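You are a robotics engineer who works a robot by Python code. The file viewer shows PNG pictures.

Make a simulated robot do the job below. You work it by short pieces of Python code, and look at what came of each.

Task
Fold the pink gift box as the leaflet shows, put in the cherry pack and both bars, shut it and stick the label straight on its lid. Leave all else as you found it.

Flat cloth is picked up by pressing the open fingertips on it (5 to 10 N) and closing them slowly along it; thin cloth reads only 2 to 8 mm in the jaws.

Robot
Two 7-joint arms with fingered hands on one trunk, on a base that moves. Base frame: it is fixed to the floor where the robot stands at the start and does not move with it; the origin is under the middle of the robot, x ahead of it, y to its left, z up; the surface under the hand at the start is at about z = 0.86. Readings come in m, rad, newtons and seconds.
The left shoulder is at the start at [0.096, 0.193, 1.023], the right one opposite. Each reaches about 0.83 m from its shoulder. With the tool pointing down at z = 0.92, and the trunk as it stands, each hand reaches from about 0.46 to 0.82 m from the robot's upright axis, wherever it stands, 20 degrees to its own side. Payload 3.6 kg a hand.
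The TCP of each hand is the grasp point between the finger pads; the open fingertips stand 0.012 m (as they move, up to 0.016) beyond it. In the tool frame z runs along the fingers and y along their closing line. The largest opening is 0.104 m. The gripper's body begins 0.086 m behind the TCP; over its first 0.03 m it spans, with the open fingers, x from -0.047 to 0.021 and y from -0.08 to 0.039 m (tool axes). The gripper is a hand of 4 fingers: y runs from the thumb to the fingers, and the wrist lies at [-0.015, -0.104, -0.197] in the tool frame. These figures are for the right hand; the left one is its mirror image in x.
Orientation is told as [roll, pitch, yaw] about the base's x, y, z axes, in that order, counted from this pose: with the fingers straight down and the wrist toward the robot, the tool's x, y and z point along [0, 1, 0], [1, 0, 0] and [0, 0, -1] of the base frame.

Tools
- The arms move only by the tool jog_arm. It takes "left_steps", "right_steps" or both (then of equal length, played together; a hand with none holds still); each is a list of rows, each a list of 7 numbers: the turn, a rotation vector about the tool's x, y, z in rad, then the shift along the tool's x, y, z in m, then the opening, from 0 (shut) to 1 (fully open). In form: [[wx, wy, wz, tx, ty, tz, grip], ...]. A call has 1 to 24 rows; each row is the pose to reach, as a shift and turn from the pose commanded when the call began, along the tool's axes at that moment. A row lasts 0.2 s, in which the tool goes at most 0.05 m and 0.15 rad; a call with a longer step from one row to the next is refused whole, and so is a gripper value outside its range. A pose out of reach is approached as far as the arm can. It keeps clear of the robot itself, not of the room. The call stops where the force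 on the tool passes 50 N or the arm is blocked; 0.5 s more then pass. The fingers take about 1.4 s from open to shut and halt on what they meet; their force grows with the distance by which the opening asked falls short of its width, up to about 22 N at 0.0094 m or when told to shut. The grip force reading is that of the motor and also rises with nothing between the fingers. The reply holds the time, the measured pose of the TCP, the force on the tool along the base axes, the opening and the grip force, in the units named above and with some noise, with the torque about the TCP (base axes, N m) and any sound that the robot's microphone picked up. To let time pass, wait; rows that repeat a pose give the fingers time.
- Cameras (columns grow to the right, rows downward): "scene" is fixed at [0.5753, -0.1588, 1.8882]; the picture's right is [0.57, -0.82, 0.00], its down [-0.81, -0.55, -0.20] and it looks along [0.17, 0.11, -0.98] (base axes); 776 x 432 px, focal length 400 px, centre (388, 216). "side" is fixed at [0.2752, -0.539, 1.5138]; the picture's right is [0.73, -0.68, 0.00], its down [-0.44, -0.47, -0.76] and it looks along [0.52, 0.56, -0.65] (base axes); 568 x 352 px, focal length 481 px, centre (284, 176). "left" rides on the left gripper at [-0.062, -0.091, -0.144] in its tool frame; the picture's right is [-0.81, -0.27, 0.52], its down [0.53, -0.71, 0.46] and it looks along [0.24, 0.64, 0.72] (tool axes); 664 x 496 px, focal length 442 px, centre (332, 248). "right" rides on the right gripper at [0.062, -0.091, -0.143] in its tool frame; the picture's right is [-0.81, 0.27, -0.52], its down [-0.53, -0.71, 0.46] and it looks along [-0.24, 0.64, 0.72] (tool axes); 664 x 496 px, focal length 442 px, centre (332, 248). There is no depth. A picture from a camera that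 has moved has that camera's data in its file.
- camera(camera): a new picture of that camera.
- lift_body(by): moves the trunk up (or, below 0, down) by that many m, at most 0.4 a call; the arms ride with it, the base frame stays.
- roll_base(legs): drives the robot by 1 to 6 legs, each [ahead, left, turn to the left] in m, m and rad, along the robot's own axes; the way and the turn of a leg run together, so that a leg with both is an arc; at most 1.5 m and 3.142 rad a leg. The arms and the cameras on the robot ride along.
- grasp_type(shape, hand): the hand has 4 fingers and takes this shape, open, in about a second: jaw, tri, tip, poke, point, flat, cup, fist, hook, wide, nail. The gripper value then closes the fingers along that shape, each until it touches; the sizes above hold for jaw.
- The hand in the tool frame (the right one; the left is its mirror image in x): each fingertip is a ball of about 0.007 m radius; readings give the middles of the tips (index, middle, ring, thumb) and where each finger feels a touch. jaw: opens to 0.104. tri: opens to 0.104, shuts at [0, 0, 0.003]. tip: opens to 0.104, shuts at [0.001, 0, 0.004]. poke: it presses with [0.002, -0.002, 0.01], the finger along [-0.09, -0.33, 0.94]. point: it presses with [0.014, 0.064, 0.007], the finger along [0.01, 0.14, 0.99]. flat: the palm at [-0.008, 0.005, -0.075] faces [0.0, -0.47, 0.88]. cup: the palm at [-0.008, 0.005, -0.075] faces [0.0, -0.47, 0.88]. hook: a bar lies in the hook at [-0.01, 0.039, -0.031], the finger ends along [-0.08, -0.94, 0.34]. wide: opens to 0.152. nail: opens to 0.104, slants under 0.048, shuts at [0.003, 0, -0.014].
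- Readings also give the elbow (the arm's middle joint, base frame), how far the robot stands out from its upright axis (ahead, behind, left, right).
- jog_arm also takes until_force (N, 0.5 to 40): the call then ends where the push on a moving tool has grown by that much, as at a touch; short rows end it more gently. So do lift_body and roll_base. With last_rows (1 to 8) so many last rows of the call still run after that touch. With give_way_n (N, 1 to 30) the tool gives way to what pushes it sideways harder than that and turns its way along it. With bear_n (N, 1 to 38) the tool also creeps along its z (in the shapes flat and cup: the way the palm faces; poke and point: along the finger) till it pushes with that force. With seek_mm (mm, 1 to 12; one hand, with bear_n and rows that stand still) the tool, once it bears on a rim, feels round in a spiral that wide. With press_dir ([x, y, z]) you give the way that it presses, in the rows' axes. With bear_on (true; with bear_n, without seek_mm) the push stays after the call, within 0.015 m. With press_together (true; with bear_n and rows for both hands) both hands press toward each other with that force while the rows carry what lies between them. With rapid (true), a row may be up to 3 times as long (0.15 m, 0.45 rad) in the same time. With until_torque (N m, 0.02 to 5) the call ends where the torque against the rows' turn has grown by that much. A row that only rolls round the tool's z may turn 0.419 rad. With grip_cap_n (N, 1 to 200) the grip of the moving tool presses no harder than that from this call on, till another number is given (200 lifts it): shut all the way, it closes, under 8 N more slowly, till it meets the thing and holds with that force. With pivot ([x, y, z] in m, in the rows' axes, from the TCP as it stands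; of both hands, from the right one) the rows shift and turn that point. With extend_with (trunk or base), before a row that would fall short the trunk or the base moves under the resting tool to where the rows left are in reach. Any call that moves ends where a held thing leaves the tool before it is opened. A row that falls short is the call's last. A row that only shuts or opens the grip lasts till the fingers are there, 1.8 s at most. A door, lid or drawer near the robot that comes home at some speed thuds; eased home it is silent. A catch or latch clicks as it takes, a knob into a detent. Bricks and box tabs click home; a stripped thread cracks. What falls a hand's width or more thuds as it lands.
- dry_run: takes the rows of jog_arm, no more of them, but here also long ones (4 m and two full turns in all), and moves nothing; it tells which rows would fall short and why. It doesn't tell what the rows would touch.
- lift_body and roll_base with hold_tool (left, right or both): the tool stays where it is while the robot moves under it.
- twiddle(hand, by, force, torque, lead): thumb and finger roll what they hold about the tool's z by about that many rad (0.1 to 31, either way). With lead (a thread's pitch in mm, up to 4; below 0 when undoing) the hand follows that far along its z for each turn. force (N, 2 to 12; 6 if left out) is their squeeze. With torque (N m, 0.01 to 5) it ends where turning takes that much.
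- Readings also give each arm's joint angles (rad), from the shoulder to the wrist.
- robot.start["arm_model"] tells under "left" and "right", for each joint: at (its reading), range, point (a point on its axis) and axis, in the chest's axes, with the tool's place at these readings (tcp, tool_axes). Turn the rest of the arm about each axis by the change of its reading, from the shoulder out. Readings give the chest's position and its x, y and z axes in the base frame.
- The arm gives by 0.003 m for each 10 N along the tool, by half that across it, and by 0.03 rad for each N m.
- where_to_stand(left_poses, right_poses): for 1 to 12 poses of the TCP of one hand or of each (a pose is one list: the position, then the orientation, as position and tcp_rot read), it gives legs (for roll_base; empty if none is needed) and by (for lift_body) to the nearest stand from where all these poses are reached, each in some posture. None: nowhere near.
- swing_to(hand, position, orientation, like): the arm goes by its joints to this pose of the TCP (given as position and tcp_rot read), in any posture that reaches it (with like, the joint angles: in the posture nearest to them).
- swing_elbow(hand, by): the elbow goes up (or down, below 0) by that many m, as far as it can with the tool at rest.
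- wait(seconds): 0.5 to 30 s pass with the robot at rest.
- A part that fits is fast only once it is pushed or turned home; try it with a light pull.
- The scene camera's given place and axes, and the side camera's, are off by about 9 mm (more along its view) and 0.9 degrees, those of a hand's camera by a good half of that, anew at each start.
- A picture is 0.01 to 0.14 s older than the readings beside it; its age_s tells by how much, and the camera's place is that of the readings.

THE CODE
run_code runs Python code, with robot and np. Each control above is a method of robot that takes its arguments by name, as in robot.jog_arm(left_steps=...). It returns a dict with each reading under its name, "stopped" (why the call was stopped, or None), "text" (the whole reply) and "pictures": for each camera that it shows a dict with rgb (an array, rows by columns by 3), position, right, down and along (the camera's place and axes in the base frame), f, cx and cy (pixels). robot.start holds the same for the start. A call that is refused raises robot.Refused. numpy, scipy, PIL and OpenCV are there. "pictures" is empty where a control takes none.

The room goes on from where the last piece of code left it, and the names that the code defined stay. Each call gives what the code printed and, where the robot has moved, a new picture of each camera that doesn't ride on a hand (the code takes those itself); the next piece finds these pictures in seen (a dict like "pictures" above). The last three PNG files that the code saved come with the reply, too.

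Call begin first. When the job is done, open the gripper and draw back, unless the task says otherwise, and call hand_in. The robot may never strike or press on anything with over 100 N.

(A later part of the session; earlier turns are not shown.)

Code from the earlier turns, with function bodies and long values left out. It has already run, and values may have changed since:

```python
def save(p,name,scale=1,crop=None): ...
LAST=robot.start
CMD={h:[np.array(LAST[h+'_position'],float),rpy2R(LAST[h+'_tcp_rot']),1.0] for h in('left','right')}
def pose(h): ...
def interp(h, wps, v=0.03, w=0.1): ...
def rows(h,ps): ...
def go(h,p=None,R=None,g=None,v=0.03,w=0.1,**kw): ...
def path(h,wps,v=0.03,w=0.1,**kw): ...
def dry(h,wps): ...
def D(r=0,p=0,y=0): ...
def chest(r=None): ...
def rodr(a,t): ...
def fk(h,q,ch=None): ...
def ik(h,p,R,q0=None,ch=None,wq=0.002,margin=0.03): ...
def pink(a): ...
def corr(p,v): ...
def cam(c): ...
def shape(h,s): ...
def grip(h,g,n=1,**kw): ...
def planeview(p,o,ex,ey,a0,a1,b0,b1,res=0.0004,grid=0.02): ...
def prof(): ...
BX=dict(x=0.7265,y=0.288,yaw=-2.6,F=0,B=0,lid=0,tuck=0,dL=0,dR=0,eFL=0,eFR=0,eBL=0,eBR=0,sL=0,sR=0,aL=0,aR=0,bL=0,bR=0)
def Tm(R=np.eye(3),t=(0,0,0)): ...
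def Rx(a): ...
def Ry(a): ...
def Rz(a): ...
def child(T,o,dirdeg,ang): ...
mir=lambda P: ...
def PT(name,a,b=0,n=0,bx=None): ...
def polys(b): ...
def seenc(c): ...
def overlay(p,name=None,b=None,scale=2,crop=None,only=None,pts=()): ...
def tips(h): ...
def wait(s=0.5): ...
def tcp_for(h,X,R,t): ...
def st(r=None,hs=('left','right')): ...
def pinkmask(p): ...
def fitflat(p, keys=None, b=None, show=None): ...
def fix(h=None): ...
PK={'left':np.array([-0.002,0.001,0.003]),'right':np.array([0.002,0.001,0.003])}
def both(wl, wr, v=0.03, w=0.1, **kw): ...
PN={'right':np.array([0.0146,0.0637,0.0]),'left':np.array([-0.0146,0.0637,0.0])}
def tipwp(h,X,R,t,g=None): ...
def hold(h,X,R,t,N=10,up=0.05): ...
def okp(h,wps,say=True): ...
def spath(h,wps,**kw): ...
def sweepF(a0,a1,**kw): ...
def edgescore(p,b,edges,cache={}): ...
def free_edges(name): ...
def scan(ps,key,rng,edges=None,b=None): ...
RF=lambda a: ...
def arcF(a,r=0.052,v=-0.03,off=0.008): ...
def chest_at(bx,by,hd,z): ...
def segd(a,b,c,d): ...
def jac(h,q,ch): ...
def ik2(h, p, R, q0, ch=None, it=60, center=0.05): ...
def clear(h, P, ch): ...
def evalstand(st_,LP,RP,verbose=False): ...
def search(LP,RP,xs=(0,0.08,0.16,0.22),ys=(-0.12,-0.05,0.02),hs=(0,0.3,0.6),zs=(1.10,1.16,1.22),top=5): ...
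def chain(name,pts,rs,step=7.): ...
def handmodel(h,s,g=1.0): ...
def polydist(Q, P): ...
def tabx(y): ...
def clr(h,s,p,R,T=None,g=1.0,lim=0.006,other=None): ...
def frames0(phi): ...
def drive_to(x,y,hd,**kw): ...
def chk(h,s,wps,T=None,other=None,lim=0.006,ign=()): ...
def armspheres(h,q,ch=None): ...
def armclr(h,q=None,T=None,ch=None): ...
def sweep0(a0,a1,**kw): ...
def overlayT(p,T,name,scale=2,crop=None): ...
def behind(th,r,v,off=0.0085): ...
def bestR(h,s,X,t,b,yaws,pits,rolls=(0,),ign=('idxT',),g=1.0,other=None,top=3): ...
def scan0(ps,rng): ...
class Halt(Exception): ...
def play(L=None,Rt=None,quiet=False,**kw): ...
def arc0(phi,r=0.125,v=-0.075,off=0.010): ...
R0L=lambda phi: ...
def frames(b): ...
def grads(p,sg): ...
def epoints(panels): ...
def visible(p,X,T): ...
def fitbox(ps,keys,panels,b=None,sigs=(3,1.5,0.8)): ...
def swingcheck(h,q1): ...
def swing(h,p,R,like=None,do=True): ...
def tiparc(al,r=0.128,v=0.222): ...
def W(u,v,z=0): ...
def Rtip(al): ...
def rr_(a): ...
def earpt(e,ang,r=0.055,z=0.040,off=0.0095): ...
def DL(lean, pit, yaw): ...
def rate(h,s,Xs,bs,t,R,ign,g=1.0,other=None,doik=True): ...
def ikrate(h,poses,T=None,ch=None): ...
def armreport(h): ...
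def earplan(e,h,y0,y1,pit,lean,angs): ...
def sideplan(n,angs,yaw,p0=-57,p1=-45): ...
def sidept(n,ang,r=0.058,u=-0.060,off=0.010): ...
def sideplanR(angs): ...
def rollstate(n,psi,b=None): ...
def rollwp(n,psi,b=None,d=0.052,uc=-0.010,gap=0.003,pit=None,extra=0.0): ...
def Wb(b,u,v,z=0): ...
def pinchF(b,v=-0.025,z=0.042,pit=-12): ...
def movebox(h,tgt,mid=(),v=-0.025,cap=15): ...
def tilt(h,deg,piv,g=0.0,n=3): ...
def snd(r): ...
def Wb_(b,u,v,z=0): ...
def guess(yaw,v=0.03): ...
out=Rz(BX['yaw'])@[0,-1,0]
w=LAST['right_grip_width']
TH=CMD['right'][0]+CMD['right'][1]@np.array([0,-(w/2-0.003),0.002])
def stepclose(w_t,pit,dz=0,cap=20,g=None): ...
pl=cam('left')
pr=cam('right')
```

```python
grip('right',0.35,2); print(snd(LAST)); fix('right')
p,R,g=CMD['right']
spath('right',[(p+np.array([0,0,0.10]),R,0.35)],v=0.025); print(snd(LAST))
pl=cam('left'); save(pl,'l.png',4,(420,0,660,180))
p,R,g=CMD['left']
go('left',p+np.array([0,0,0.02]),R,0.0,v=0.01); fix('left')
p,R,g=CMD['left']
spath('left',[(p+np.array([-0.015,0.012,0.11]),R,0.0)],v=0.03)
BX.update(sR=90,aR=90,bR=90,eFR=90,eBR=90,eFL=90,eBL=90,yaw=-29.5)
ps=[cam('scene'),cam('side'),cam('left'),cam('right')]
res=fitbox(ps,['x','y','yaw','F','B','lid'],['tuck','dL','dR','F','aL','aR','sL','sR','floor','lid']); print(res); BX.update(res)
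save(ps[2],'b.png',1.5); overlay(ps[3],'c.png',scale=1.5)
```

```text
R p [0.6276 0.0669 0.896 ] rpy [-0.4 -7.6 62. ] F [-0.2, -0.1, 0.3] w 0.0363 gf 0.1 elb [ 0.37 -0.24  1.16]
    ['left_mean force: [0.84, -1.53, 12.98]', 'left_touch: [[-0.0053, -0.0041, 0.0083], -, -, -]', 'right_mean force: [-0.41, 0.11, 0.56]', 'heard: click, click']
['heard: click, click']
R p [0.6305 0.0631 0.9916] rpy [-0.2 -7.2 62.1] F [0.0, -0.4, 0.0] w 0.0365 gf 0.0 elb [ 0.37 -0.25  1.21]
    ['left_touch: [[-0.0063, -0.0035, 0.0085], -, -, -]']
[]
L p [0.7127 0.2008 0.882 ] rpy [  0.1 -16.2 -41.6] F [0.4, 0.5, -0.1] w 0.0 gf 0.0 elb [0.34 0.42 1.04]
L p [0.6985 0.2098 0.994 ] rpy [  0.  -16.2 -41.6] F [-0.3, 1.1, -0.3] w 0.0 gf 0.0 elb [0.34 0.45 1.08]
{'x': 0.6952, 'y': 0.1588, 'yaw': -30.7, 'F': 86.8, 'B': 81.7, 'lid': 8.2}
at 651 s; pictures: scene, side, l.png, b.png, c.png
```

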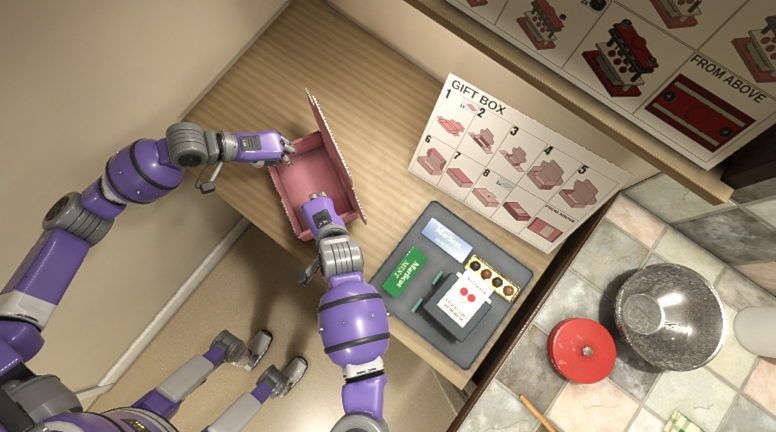

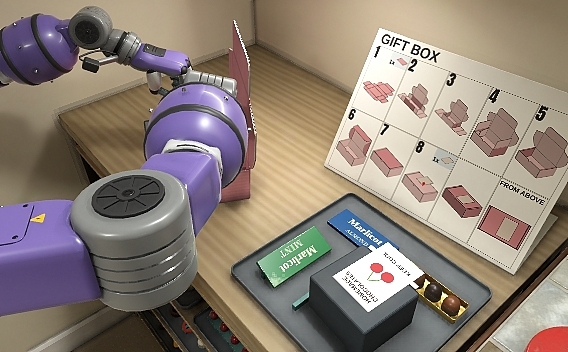

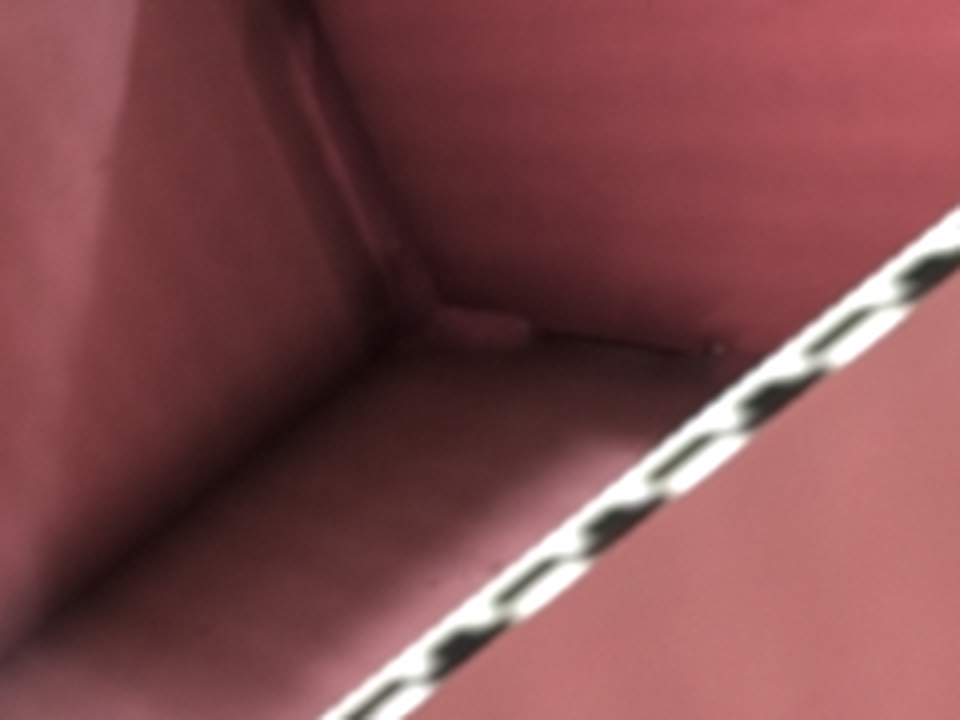

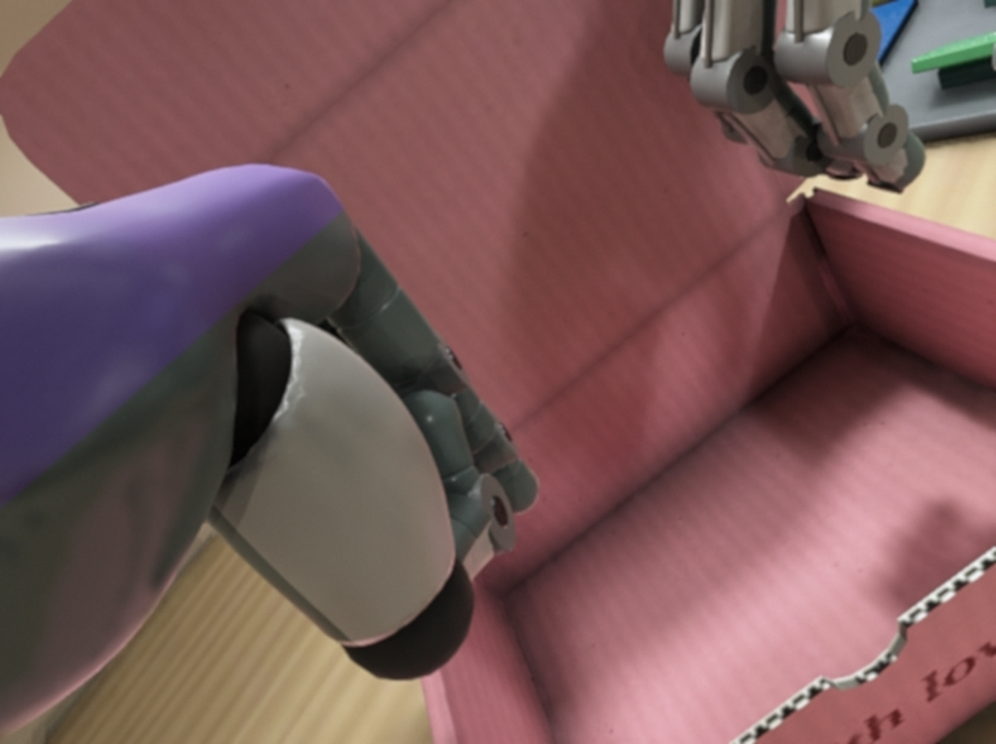

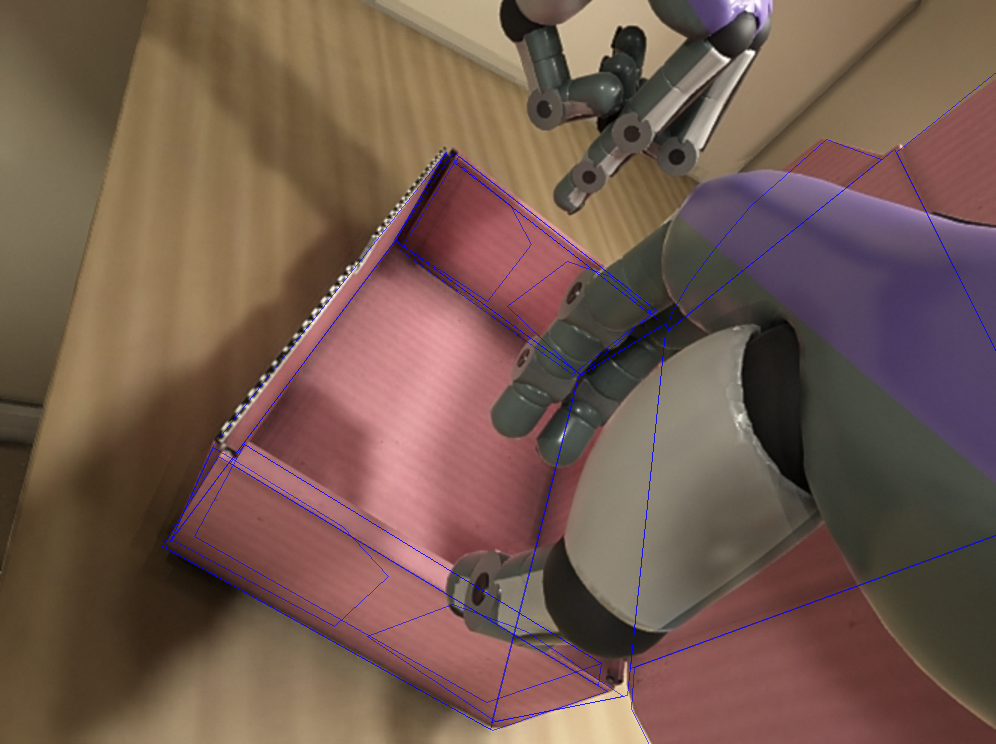

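```python
BX.update(B=87,lid=0,F=87)
res=fitbox(ps,['x','y','yaw','lid','F'],['tuck','dL','dR','F','aL','aR','sL','sR','floor','lid']); print(res); BX.update(res)
overlay(ps[2],'b.png',scale=1.5); overlay(ps[3],'c.png',scale=1.5)
def dustwp(n,th,b=None,a=0.046,bb=0.048,pit=-35,y0=95,y1=62):
    b=b or BX; h='left' if n=='L' else 'right'; sg=1 if n=='L' else -1
    bs=dict(b,**{'d'+n:th})
    X=PT('d'+n,a,-sg*bb,-0.0085,bs)
    yr=np.interp(th,[20,110],[y0,y1])
    return tipwp(h,X,D(0,pit,b['yaw']-sg*yr),PN[h],0.0)
Lh=tipwp('left',W(0.015,0.012,0.0083),D(0,-16,BX['yaw']-14),PK['left'],0)
oth=('left','poke',Lh[0],Lh[1],0)
print(clr('left','poke',Lh[0],Lh[1],BX,0))
for th in (-15,0,20,45,70,90,110,125,135,145):
    p,R,g=dustwp('R',th); bs=dict(BX,dR=max(th,0))
    print(th,p.round(3),clr('right','point',p,R,bs,0,0.008,oth),clr('left','poke',Lh[0],Lh[1],bs,0,0.015))
evalstand((0.045,0.10,0,1.223),[Lh],[dustwp('R',th) for th in (-15,20,70,110,145)],True)
```

```text
{'x': 0.695, 'y': 0.1589, 'yaw': -30.4, 'lid': -0.2, 'F': 87.1}
{'floor:idxT': 0, 'table:idxT': 3}
-15 [ 0.699 -0.072  0.945] {} {'floor:idxT': 0, 'table:idxT': 3}
0 [ 0.687 -0.069  0.946] {'dR:idx': 1, 'dR:idxT': 1} {'floor:idxT': 0, 'table:idxT': 3}
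20 [ 0.673 -0.061  0.946] {'dR:idx': 6, 'dR:idxT': 0} {'floor:idxT': 0, 'table:idxT': 3}
45 [ 0.652 -0.043  0.947] {'dR:idxT': 0} {'floor:idxT': 0, 'table:idxT': 3}
70 [ 0.64  -0.02   0.948] {'dR:idxT': 0} {'floor:idxT': 0, 'table:idxT': 3}
90 [ 0.637 -0.     0.949] {'dR:idxT': 0} {'floor:idxT': 0, 'table:idxT': 3}
110 [0.64  0.018 0.949] {'dR:idxT': 0} {'floor:idxT': 0, 'table:idxT': 3}
125 [0.649 0.027 0.948] {'dR:idxT': -1} {'floor:idxT': 0, 'table:idxT': 3}
135 [0.656 0.031 0.948] {'dR:idxT': -1} {'floor:idxT': 0, 'table:idxT': 3}
145 [0.663 0.034 0.948] {'dR:idxT': -1} {'floor:idxT': 0, 'table:idxT': 3}
left [ 1.22  0.31 -0.61  1.11  1.06 -0.86 -0.55] err 0.000 margin 0.71 clear 0.099 [0.34 0.37 1.02]
right [ 1.28  0.43 -0.28  0.82  1.71 -1.27 -1.39] err 0.000 margin 0.47 clear 0.032 [ 0.34 -0.22  1.05]
right [ 1.15  0.48 -0.27  1.07  1.71 -1.22 -1.26] err 0.000 margin 0.72 clear 0.033 [ 0.31 -0.23  1.03]
right [ 0.85  0.56 -0.32  1.66  1.32 -0.78 -0.66] err 0.000 margin 0.86 clear 0.071 [ 0.24 -0.25  0.98]
right [ 0.77  0.41 -0.35  1.85  0.66 -0.75 -0.11] err 0.000 margin 0.67 clear 0.086 [ 0.23 -0.21  0.95]
right [ 0.85  0.37 -0.4   1.74  0.64 -0.73 -0.11] err 0.000 margin 0.77 clear 0.088 [ 0.25 -0.2   0.96]
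at 651 s; pictures: b.png, c.png
```

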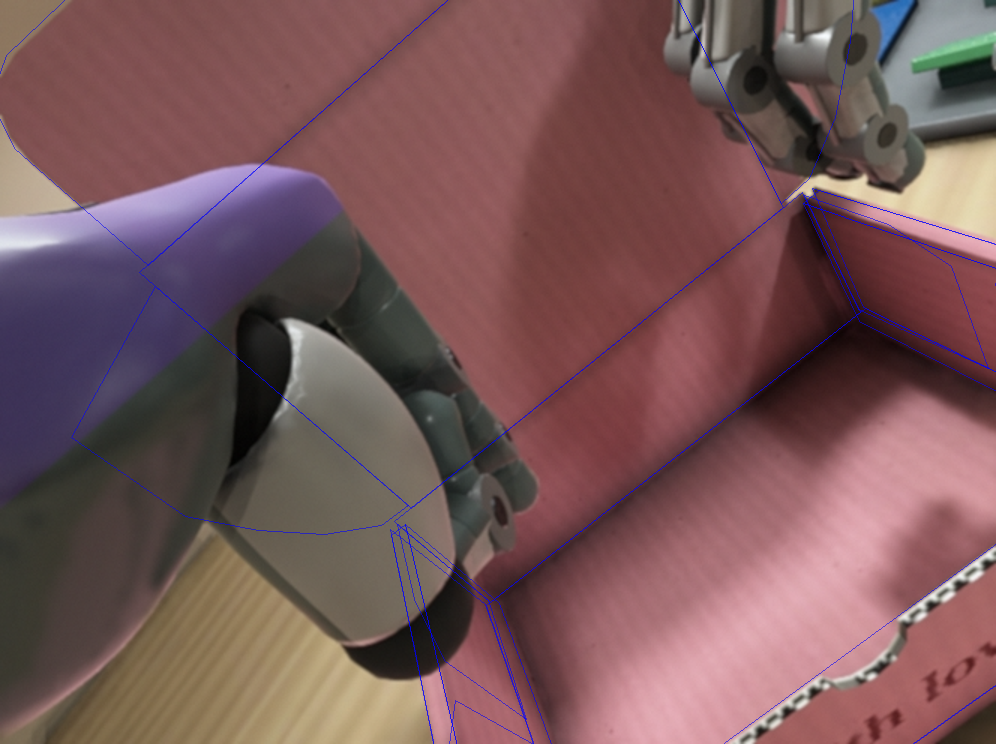

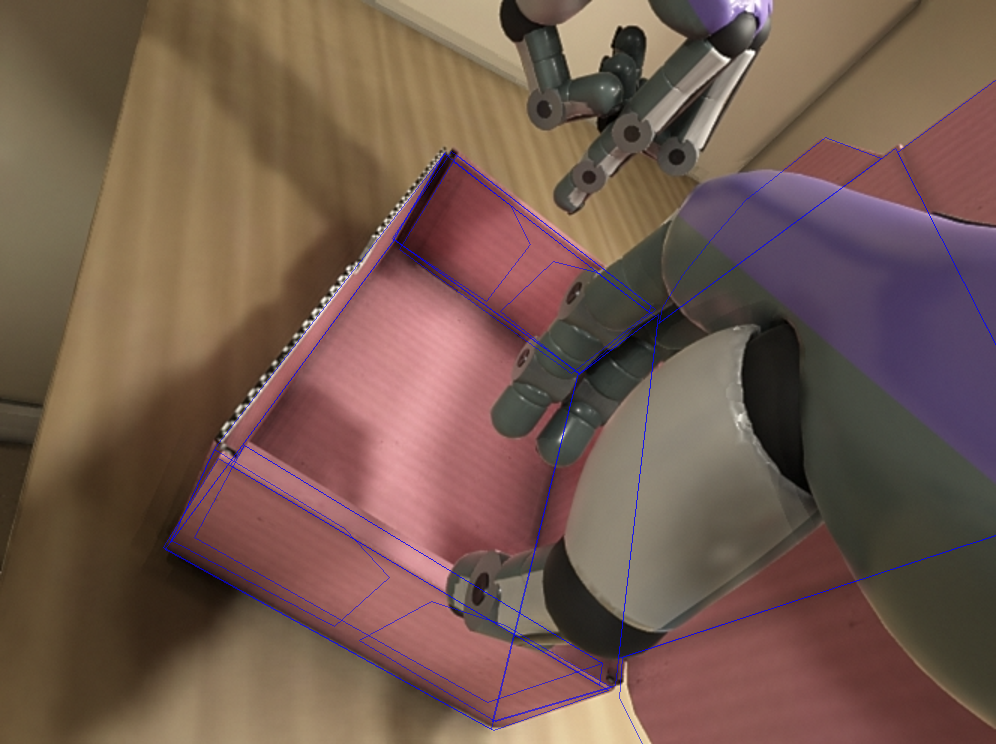

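```python
Lh=tipwp('left',W(0.015,-0.005,0.0083),D(0,-16,BX['yaw']-14),PK['left'],0)
oth=('left','poke',Lh[0],Lh[1],0)
for th in (110,125,135,145):
    p,R,g=dustwp('R',th,pit=-30); bs=dict(BX,dR=max(th,0))
    print(th,clr('right','point',p,R,bs,0,0.01,oth),clr('left','poke',Lh[0],Lh[1],bs,0,0.02))
p,R,g=CMD['right']; out=Rz(BX['yaw'])@[0,-1,0]
spath('right',[(p+out*0.10+[0,0,0.03],R,0.35)],quiet=True)
shape('right','point'); grip('right',0,2,quiet=True)
p,R,g=dustwp('R',-15,pit=-30)
wr=[(p+out*0.06+[0,0,0.04],R,0),(p+out*0.04,R,0),(p,R,0)]
print(chk('right','point',wr)); spath('right',wr); print(LAST['right_joint angles'],armclr('right'))
print(chk('left','poke',[tipwp('left',W(0.015,-0.005,0.12),Lh[1],PK['left'],0),Lh]))
spath('left',[tipwp('left',W(0.005,-0.005,0.12),Lh[1],PK['left'],0)],quiet=True)
hold('left',W(0.015,-0.005,0.0083),Lh[1],PK['left'],N=38)
pl=cam('left'); overlay(pl,'l.png',scale=1.3); pr=cam('right'); overlay(pr,'r.png',scale=1.3)
```

```text
110 {'dR:idxT': 0} {'floor:idx': 19, 'floor:idxT': 0, 'floor:th2': 17, 'table:idxT': 3, 'table:th2': 20}
125 {'dR:idxT': -1} {'floor:idx': 19, 'floor:idxT': 0, 'floor:th2': 17, 'table:idxT': 3, 'table:th2': 20}
135 {'dR:idxT': -1} {'floor:idx': 19, 'floor:idxT': 0, 'floor:th2': 17, 'table:idxT': 3, 'table:th2': 20}
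145 {'dR:idxT': -1} {'floor:idx': 19, 'floor:idxT': 0, 'floor:th2': 17, 'table:idxT': 3, 'table:th2': 20}
{}
R p [ 0.6985 -0.0755  0.9446] rpy [  0.6 -29.5  64.9] F [-0.2, 0.3, -0.8] w 0.0 gf 0.0 elb [ 0.35 -0.27  1.12]
[1.581, 0.672, -1.241, 0.841, 2.47, -0.983, -1.48] ('disp', 79)
{'floor:idxT': 0, 'table:idxT': 3}
L p [0.7059 0.1473 0.8723] rpy [ -0.1 -16.9 -44.5] F [-2.1, 0.1, 17.7] w 0.0 gf 0.0 elb [0.34 0.39 1.03]
    ['left_touch: [[-0.0047, 0.0022, 0.0099], -, -, -]']
at 663 s; pictures: scene, side, l.png, r.png
```

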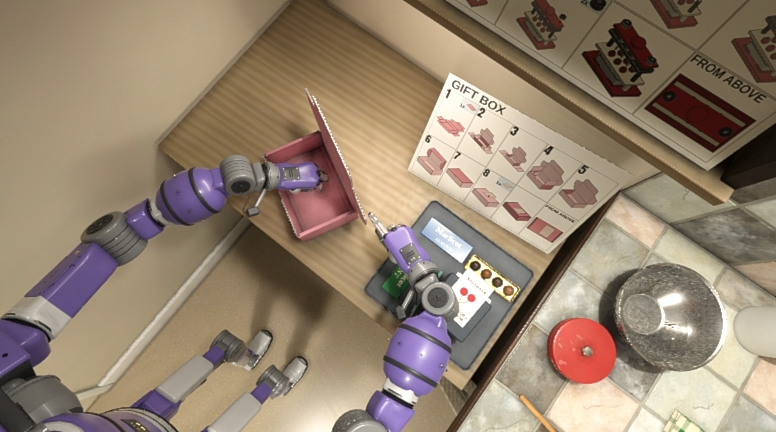

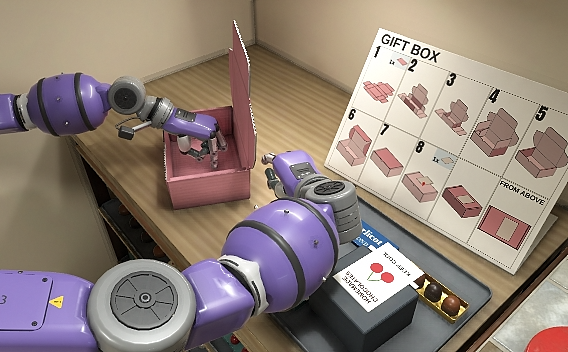

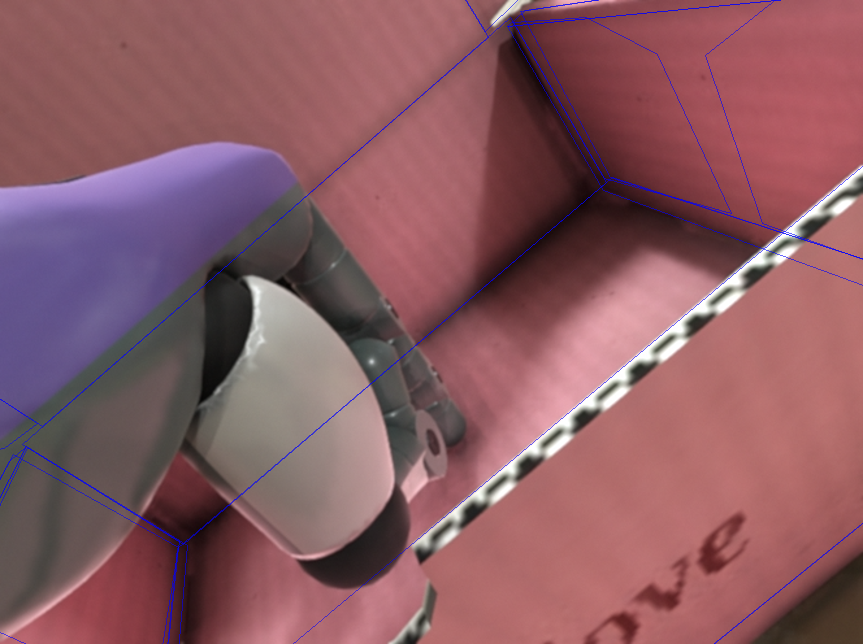

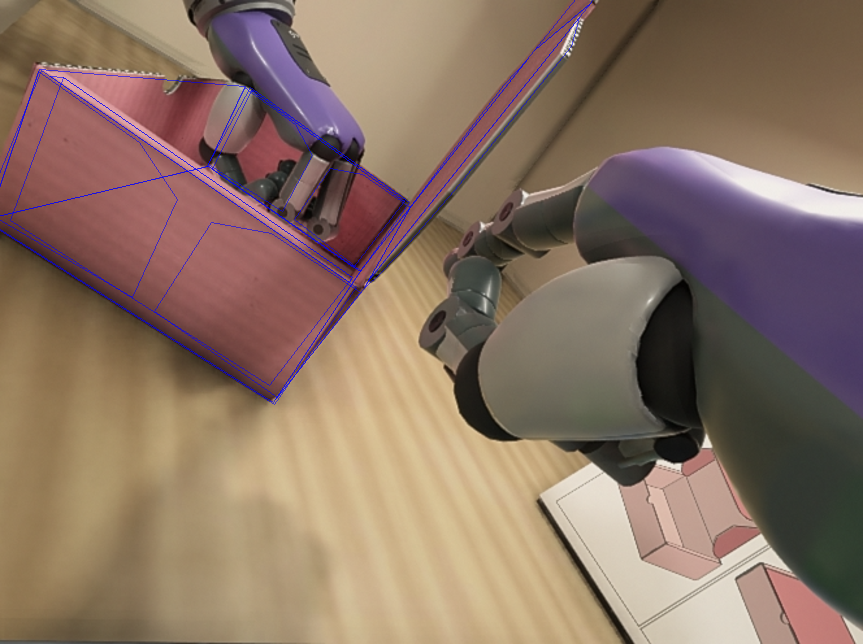

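```python
spath('right',[dustwp('R',a,pit=-30) for a in (0,12,25,40)],v=0.006,w=0.06)
p1=cam('right'); overlay(p1,'a.png',dict(BX,dR=40),scale=1.3)
spath('right',[dustwp('R',a,pit=-30) for a in (55,70)],v=0.006,w=0.06)
pr=cam('right'); overlay(pr,'r.png',dict(BX,dR=70),scale=1.3)
```

```text
R p [ 0.6536 -0.0533  0.9485] rpy [  0.2 -29.3  57.1] F [0.7, -3.6, -1.1] w 0.0962 gf 0.0 elb [ 0.3  -0.32  1.12]
    ['left_touch: [[-0.005, 0.0033, 0.0108], -, -, -]', 'right_touch: [[0.0182, 0.0675, 0.0059], -, -, -]']
R p [ 0.6361 -0.0243  0.9498] rpy [  0.3 -29.3  46.2] F [1.6, -3.3, -0.3] w 0.0001 gf 0.2 elb [ 0.3  -0.34  1.16]
    ['left_touch: [[-0.0041, 0.0024, 0.0108], -, -, -]', 'right_touch: [[0.0181, 0.0684, 0.0051], -, -, -]']
at 668 s; pictures: scene, side, a.png, r.png
```

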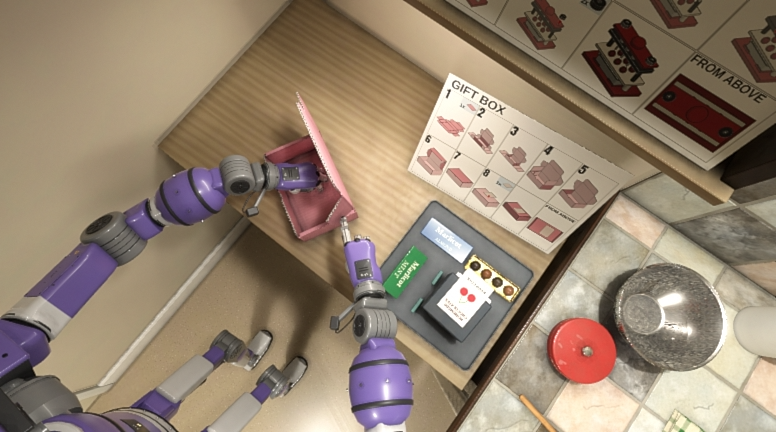

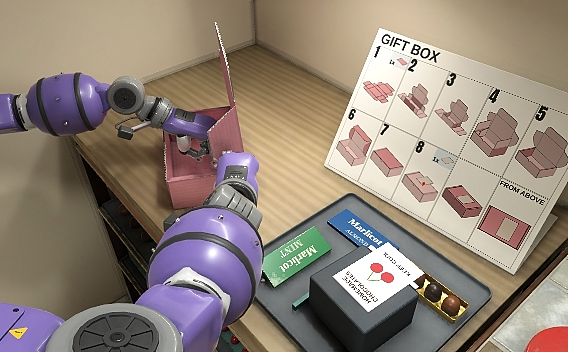

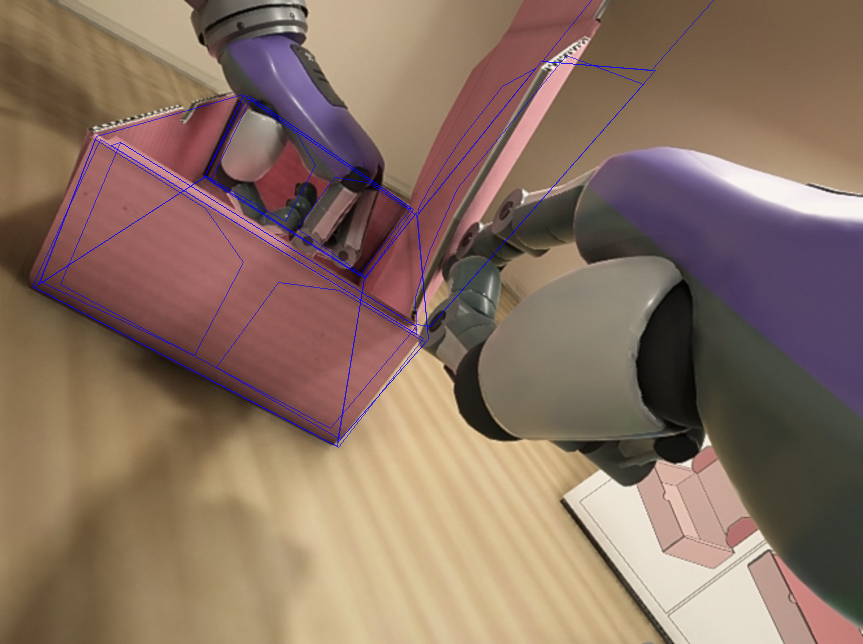

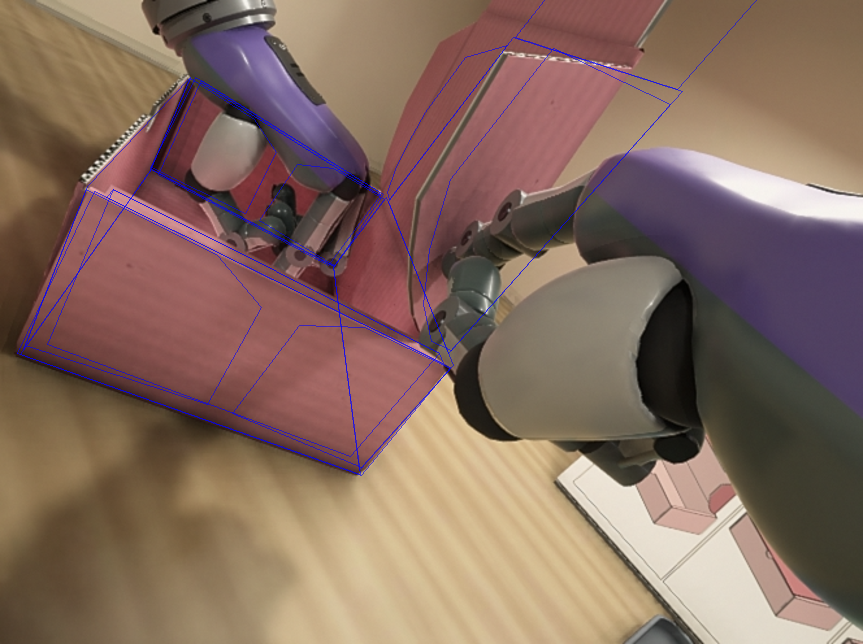

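```python
ps=[seenc('scene'),seenc('side'),pr]
b=dict(BX,lid=9,dR=62)
res=fitbox(ps,['lid','dR'],['tuck','dL','dR','lid'],b); print(res); b.update(res)
spath('right',[dustwp('R',75,dict(BX,lid=res['lid']*0.8),pit=-30),dustwp('R',90,dict(BX,lid=res['lid']*0.5),pit=-30),dustwp('R',105,dict(BX,lid=res['lid']*0.2),pit=-30)],v=0.006,w=0.06)
pr=cam('right'); ps=[cam('scene'),cam('side'),pr]
b=dict(BX,lid=4,dR=100); res=fitbox(ps,['lid','dR'],['tuck','dL','dR','lid'],b); print(res); b.update(res)
overlay(pr,'r.png',b,scale=1.3); overlay(ps[0],'a.png',b,scale=4,crop=(240,80,420,260))
```

```text
{'lid': 10.5, 'dR': 64.4}
R p [0.632  0.0115 0.9483] rpy [ -0.1 -29.3  33.8] F [-1.7, -1.0, 1.8] w 0.0001 gf 0.1 elb [ 0.35 -0.27  1.26]
    ['left_touch: [[-0.0057, 0.0051, 0.0109], -, -, -]', 'right_touch: [[0.0184, 0.0677, 0.006], -, -, -]']
{'lid': 8.9, 'dR': 106.3}
at 670 s; pictures: scene, side, r.png, a.png
```

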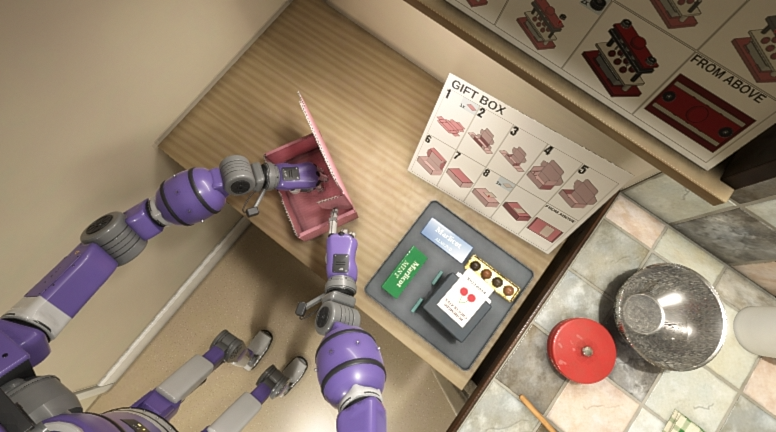

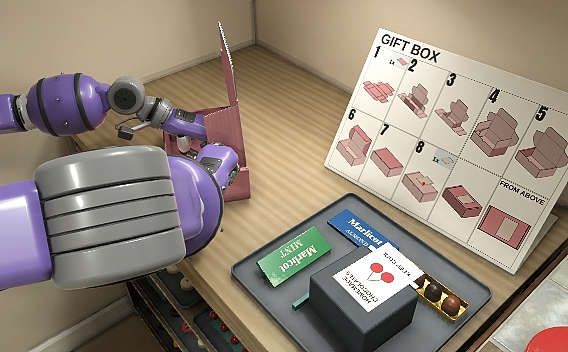

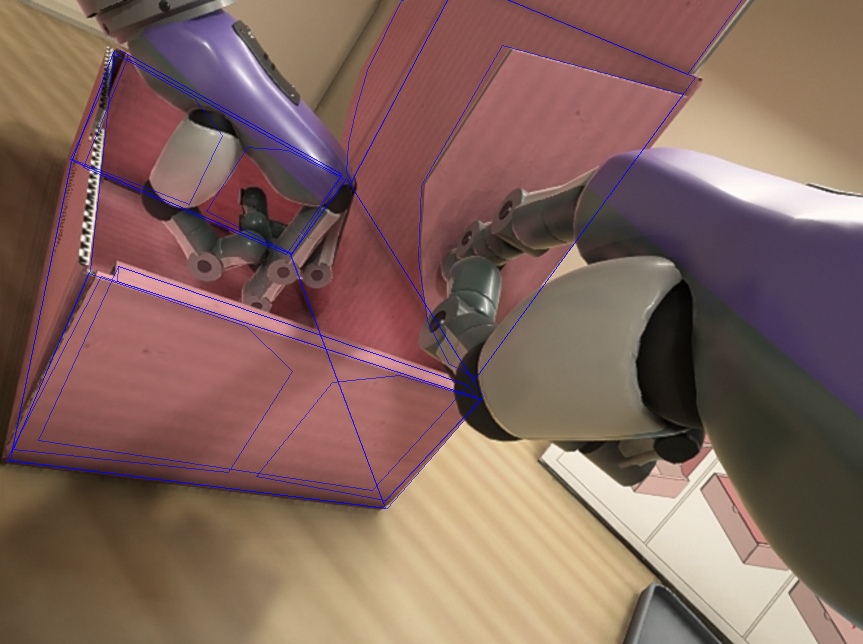

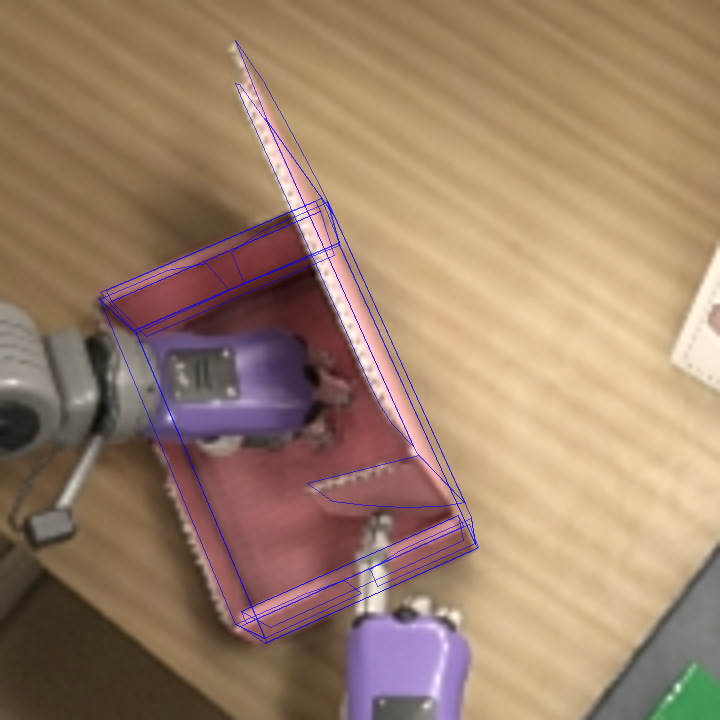

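```python
print(LAST['right_joint angles'])
spath('right',[dustwp('R',115,dict(BX,lid=5),pit=-30),dustwp('R',125,dict(BX,lid=3),pit=-30)],v=0.006,w=0.06)
pr=cam('right'); ps=[cam('scene'),cam('side'),pr]
b=dict(BX,lid=4,dR=122); res=fitbox(ps,['lid','dR'],['tuck','dL','dR','lid'],b); print(res); b.update(res)
overlay(pr,'a.png',b,scale=1.3)
spath('right',[dustwp('R',a,dict(BX,lid=5),pit=-30,y0=62) for a in (110,90,70,55)],v=0.01,w=0.06)
wait(1.0)
pr=cam('right'); ps=[cam('scene'),cam('side'),pr]
b=dict(BX,lid=4,dR=83); res=fitbox(ps,['lid','dR'],['tuck','dL','dR','lid'],b); print(res); b.update(res)
overlay(pr,'r.png',b,scale=1.3); overlay(ps[0],'b.png',b,scale=4,crop=(240,80,420,260))
print(LAST['right_joint angles'])
```

```text
[2.281, 0.677, -2.487, 1.854, 2.599, 0.51, -0.721]
R p [0.6421 0.023  0.9486] rpy [ -0.1 -29.4  32.1] F [-1.8, -3.4, 0.3] w 0.0961 gf 0.1 elb [ 0.37 -0.26  1.27]
    ['left_touch: [[-0.0059, 0.0053, 0.0114], -, -, -]', 'right_touch: [[0.0089, 0.0685, 0.0066], -, -, -]']
{'lid': 7.4, 'dR': 124.3}
R p [ 0.6247 -0.0256  0.9455] rpy [ -0.1 -29.4  32.1] F [-0.6, 0.2, 0.1] w 0.0961 gf 0.1 elb [ 0.33 -0.31  1.25]
    ['left_touch: [[-0.0057, 0.0047, 0.0111], -, -, -]']
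{'lid': 6.7, 'dR': 79.4}
[2.251, 0.813, -2.445, 1.881, 2.594, 0.466, -0.812]
at 675 s; pictures: scene, side, a.png, r.png, b.png
```

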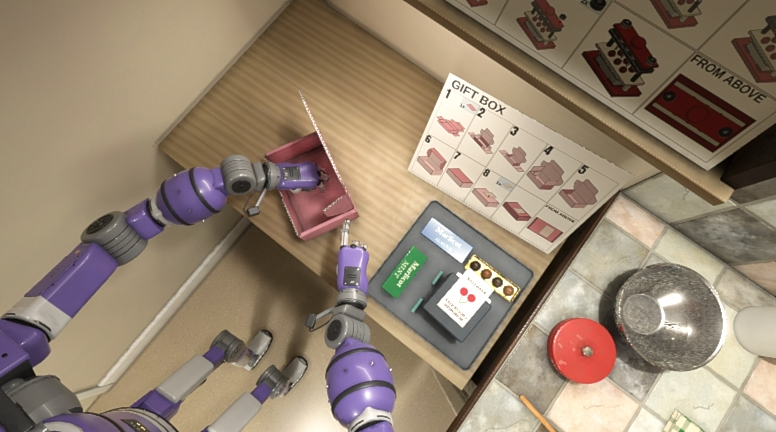

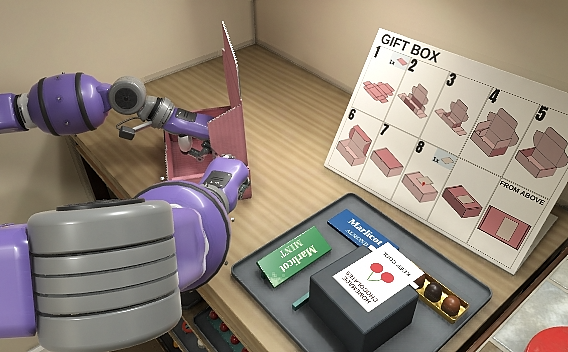

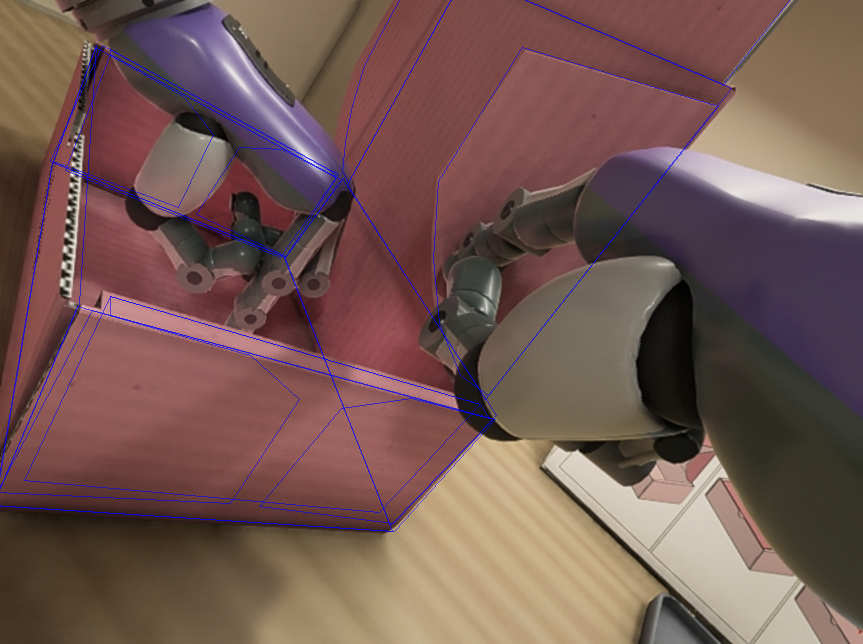

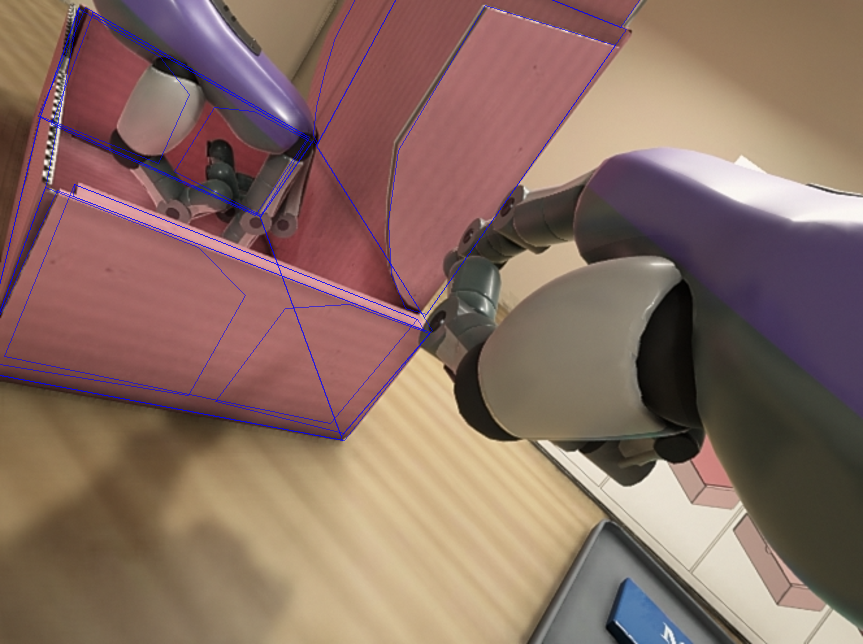

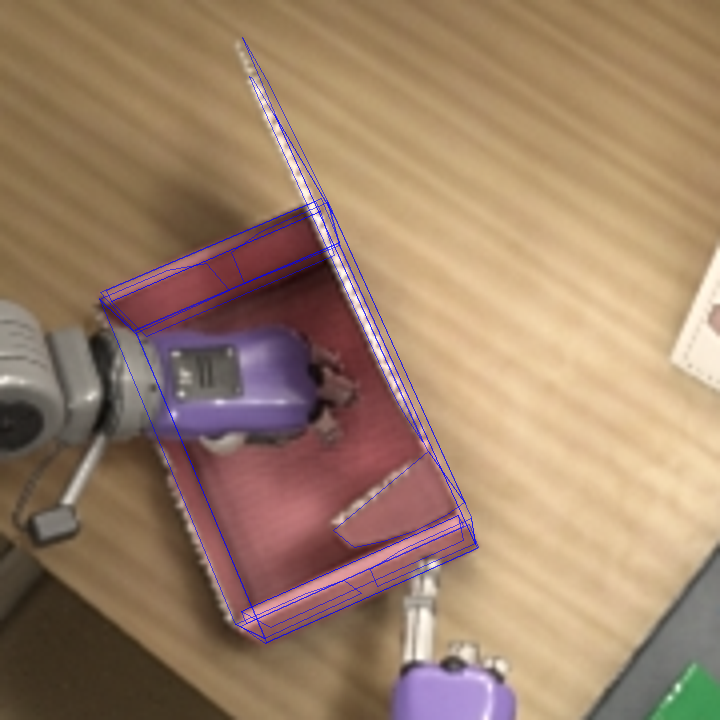

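```python
spath('right',[dustwp('R',a,dict(BX,lid=5),pit=-30,y0=62) for a in (70,90,110,122)]+[dustwp('R',133,dict(BX,lid=3),pit=-30)],v=0.008,w=0.06)
pr=cam('right'); ps=[cam('scene'),cam('side'),pr]
b=dict(BX,lid=7,dR=131); res=fitbox(ps,['lid','dR'],['tuck','dL','dR','lid'],b); print(res)
spath('right',[dustwp('R',a,dict(BX,lid=5),pit=-30,y0=62) for a in (120,105,90,70,55)],v=0.01,w=0.06)
wait(1.0)
pr=cam('right'); ps=[cam('scene'),cam('side'),pr]
b=dict(BX,lid=6,dR=85); res=fitbox(ps,['lid','dR'],['tuck','dL','dR','lid'],b); print(res); BX.update(res)
overlay(pr,'r.png',scale=1.3)
```

```text
R p [0.6487 0.0294 0.9464] rpy [  0.1 -29.2  32. ] F [-2.5, -1.4, -0.6] w 0.0961 gf 0.0 elb [ 0.37 -0.26  1.26]
    ['left_touch: [[-0.0067, -0.0026, 0.0074], -, -, -]', 'right_touch: [[0.0111, 0.0678, 0.005], -, -, -]']
{'lid': 4.5, 'dR': 128.2}
R p [ 0.6245 -0.0243  0.9467] rpy [ -0.1 -29.2  32. ] F [0.9, 0.3, 0.5] w 0.0961 gf 0.2 elb [ 0.33 -0.3   1.25]
    ['left_touch: [[-0.0007, 0.004, 0.0081], -, -, -]']
{'lid': 0.8, 'dR': 114.1}
at 681 s; pictures: scene, side, r.png
```

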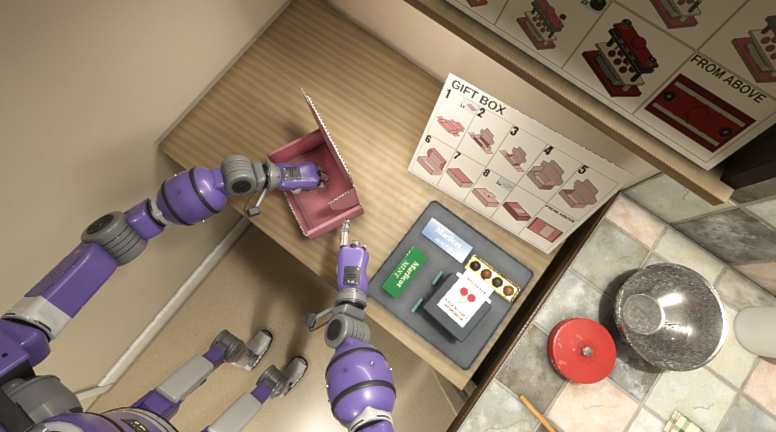

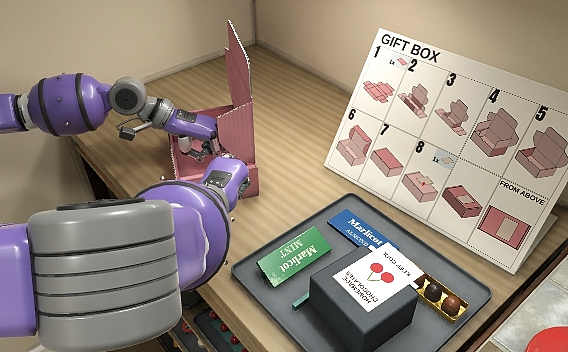

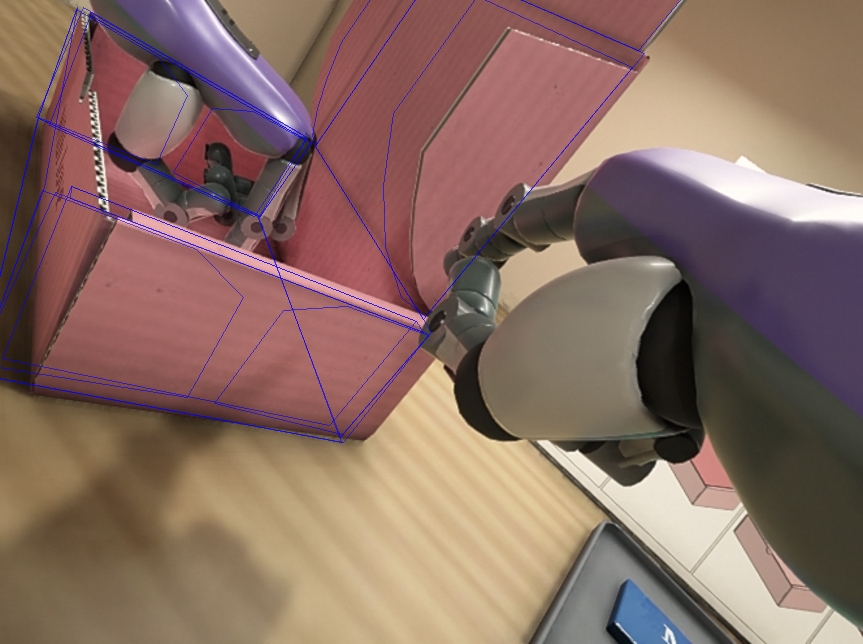

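```python
b=dict(BX,lid=5,dR=82,yaw=BX['yaw']+3,x=BX['x']+0.008,y=BX['y']-0.002)
pl=cam('left'); ps=[seenc('scene'),seenc('side'),pr,pl]
res=fitbox(ps,['x','y','yaw'],['F','aL','aR','sL','sR','floor'],b,sigs=(5,3,1.5)); print(res); b.update(res)
res=fitbox(ps,['x','y','yaw','lid','dR'],['tuck','dL','dR','lid','F','aL','aR','sL','sR','floor'],b); print(res); b.update(res); BX.update(b)
overlay(pr,'r.png',scale=1.3); overlay(ps[0],'b.png',scale=4,crop=(240,80,420,260))
```

```text
{'x': 0.7027, 'y': 0.1539, 'yaw': -27.0}
{'x': 0.7026, 'y': 0.1538, 'yaw': -27.0, 'lid': 4.9, 'dR': 87.1}
at 681 s; pictures: r.png, b.png
```

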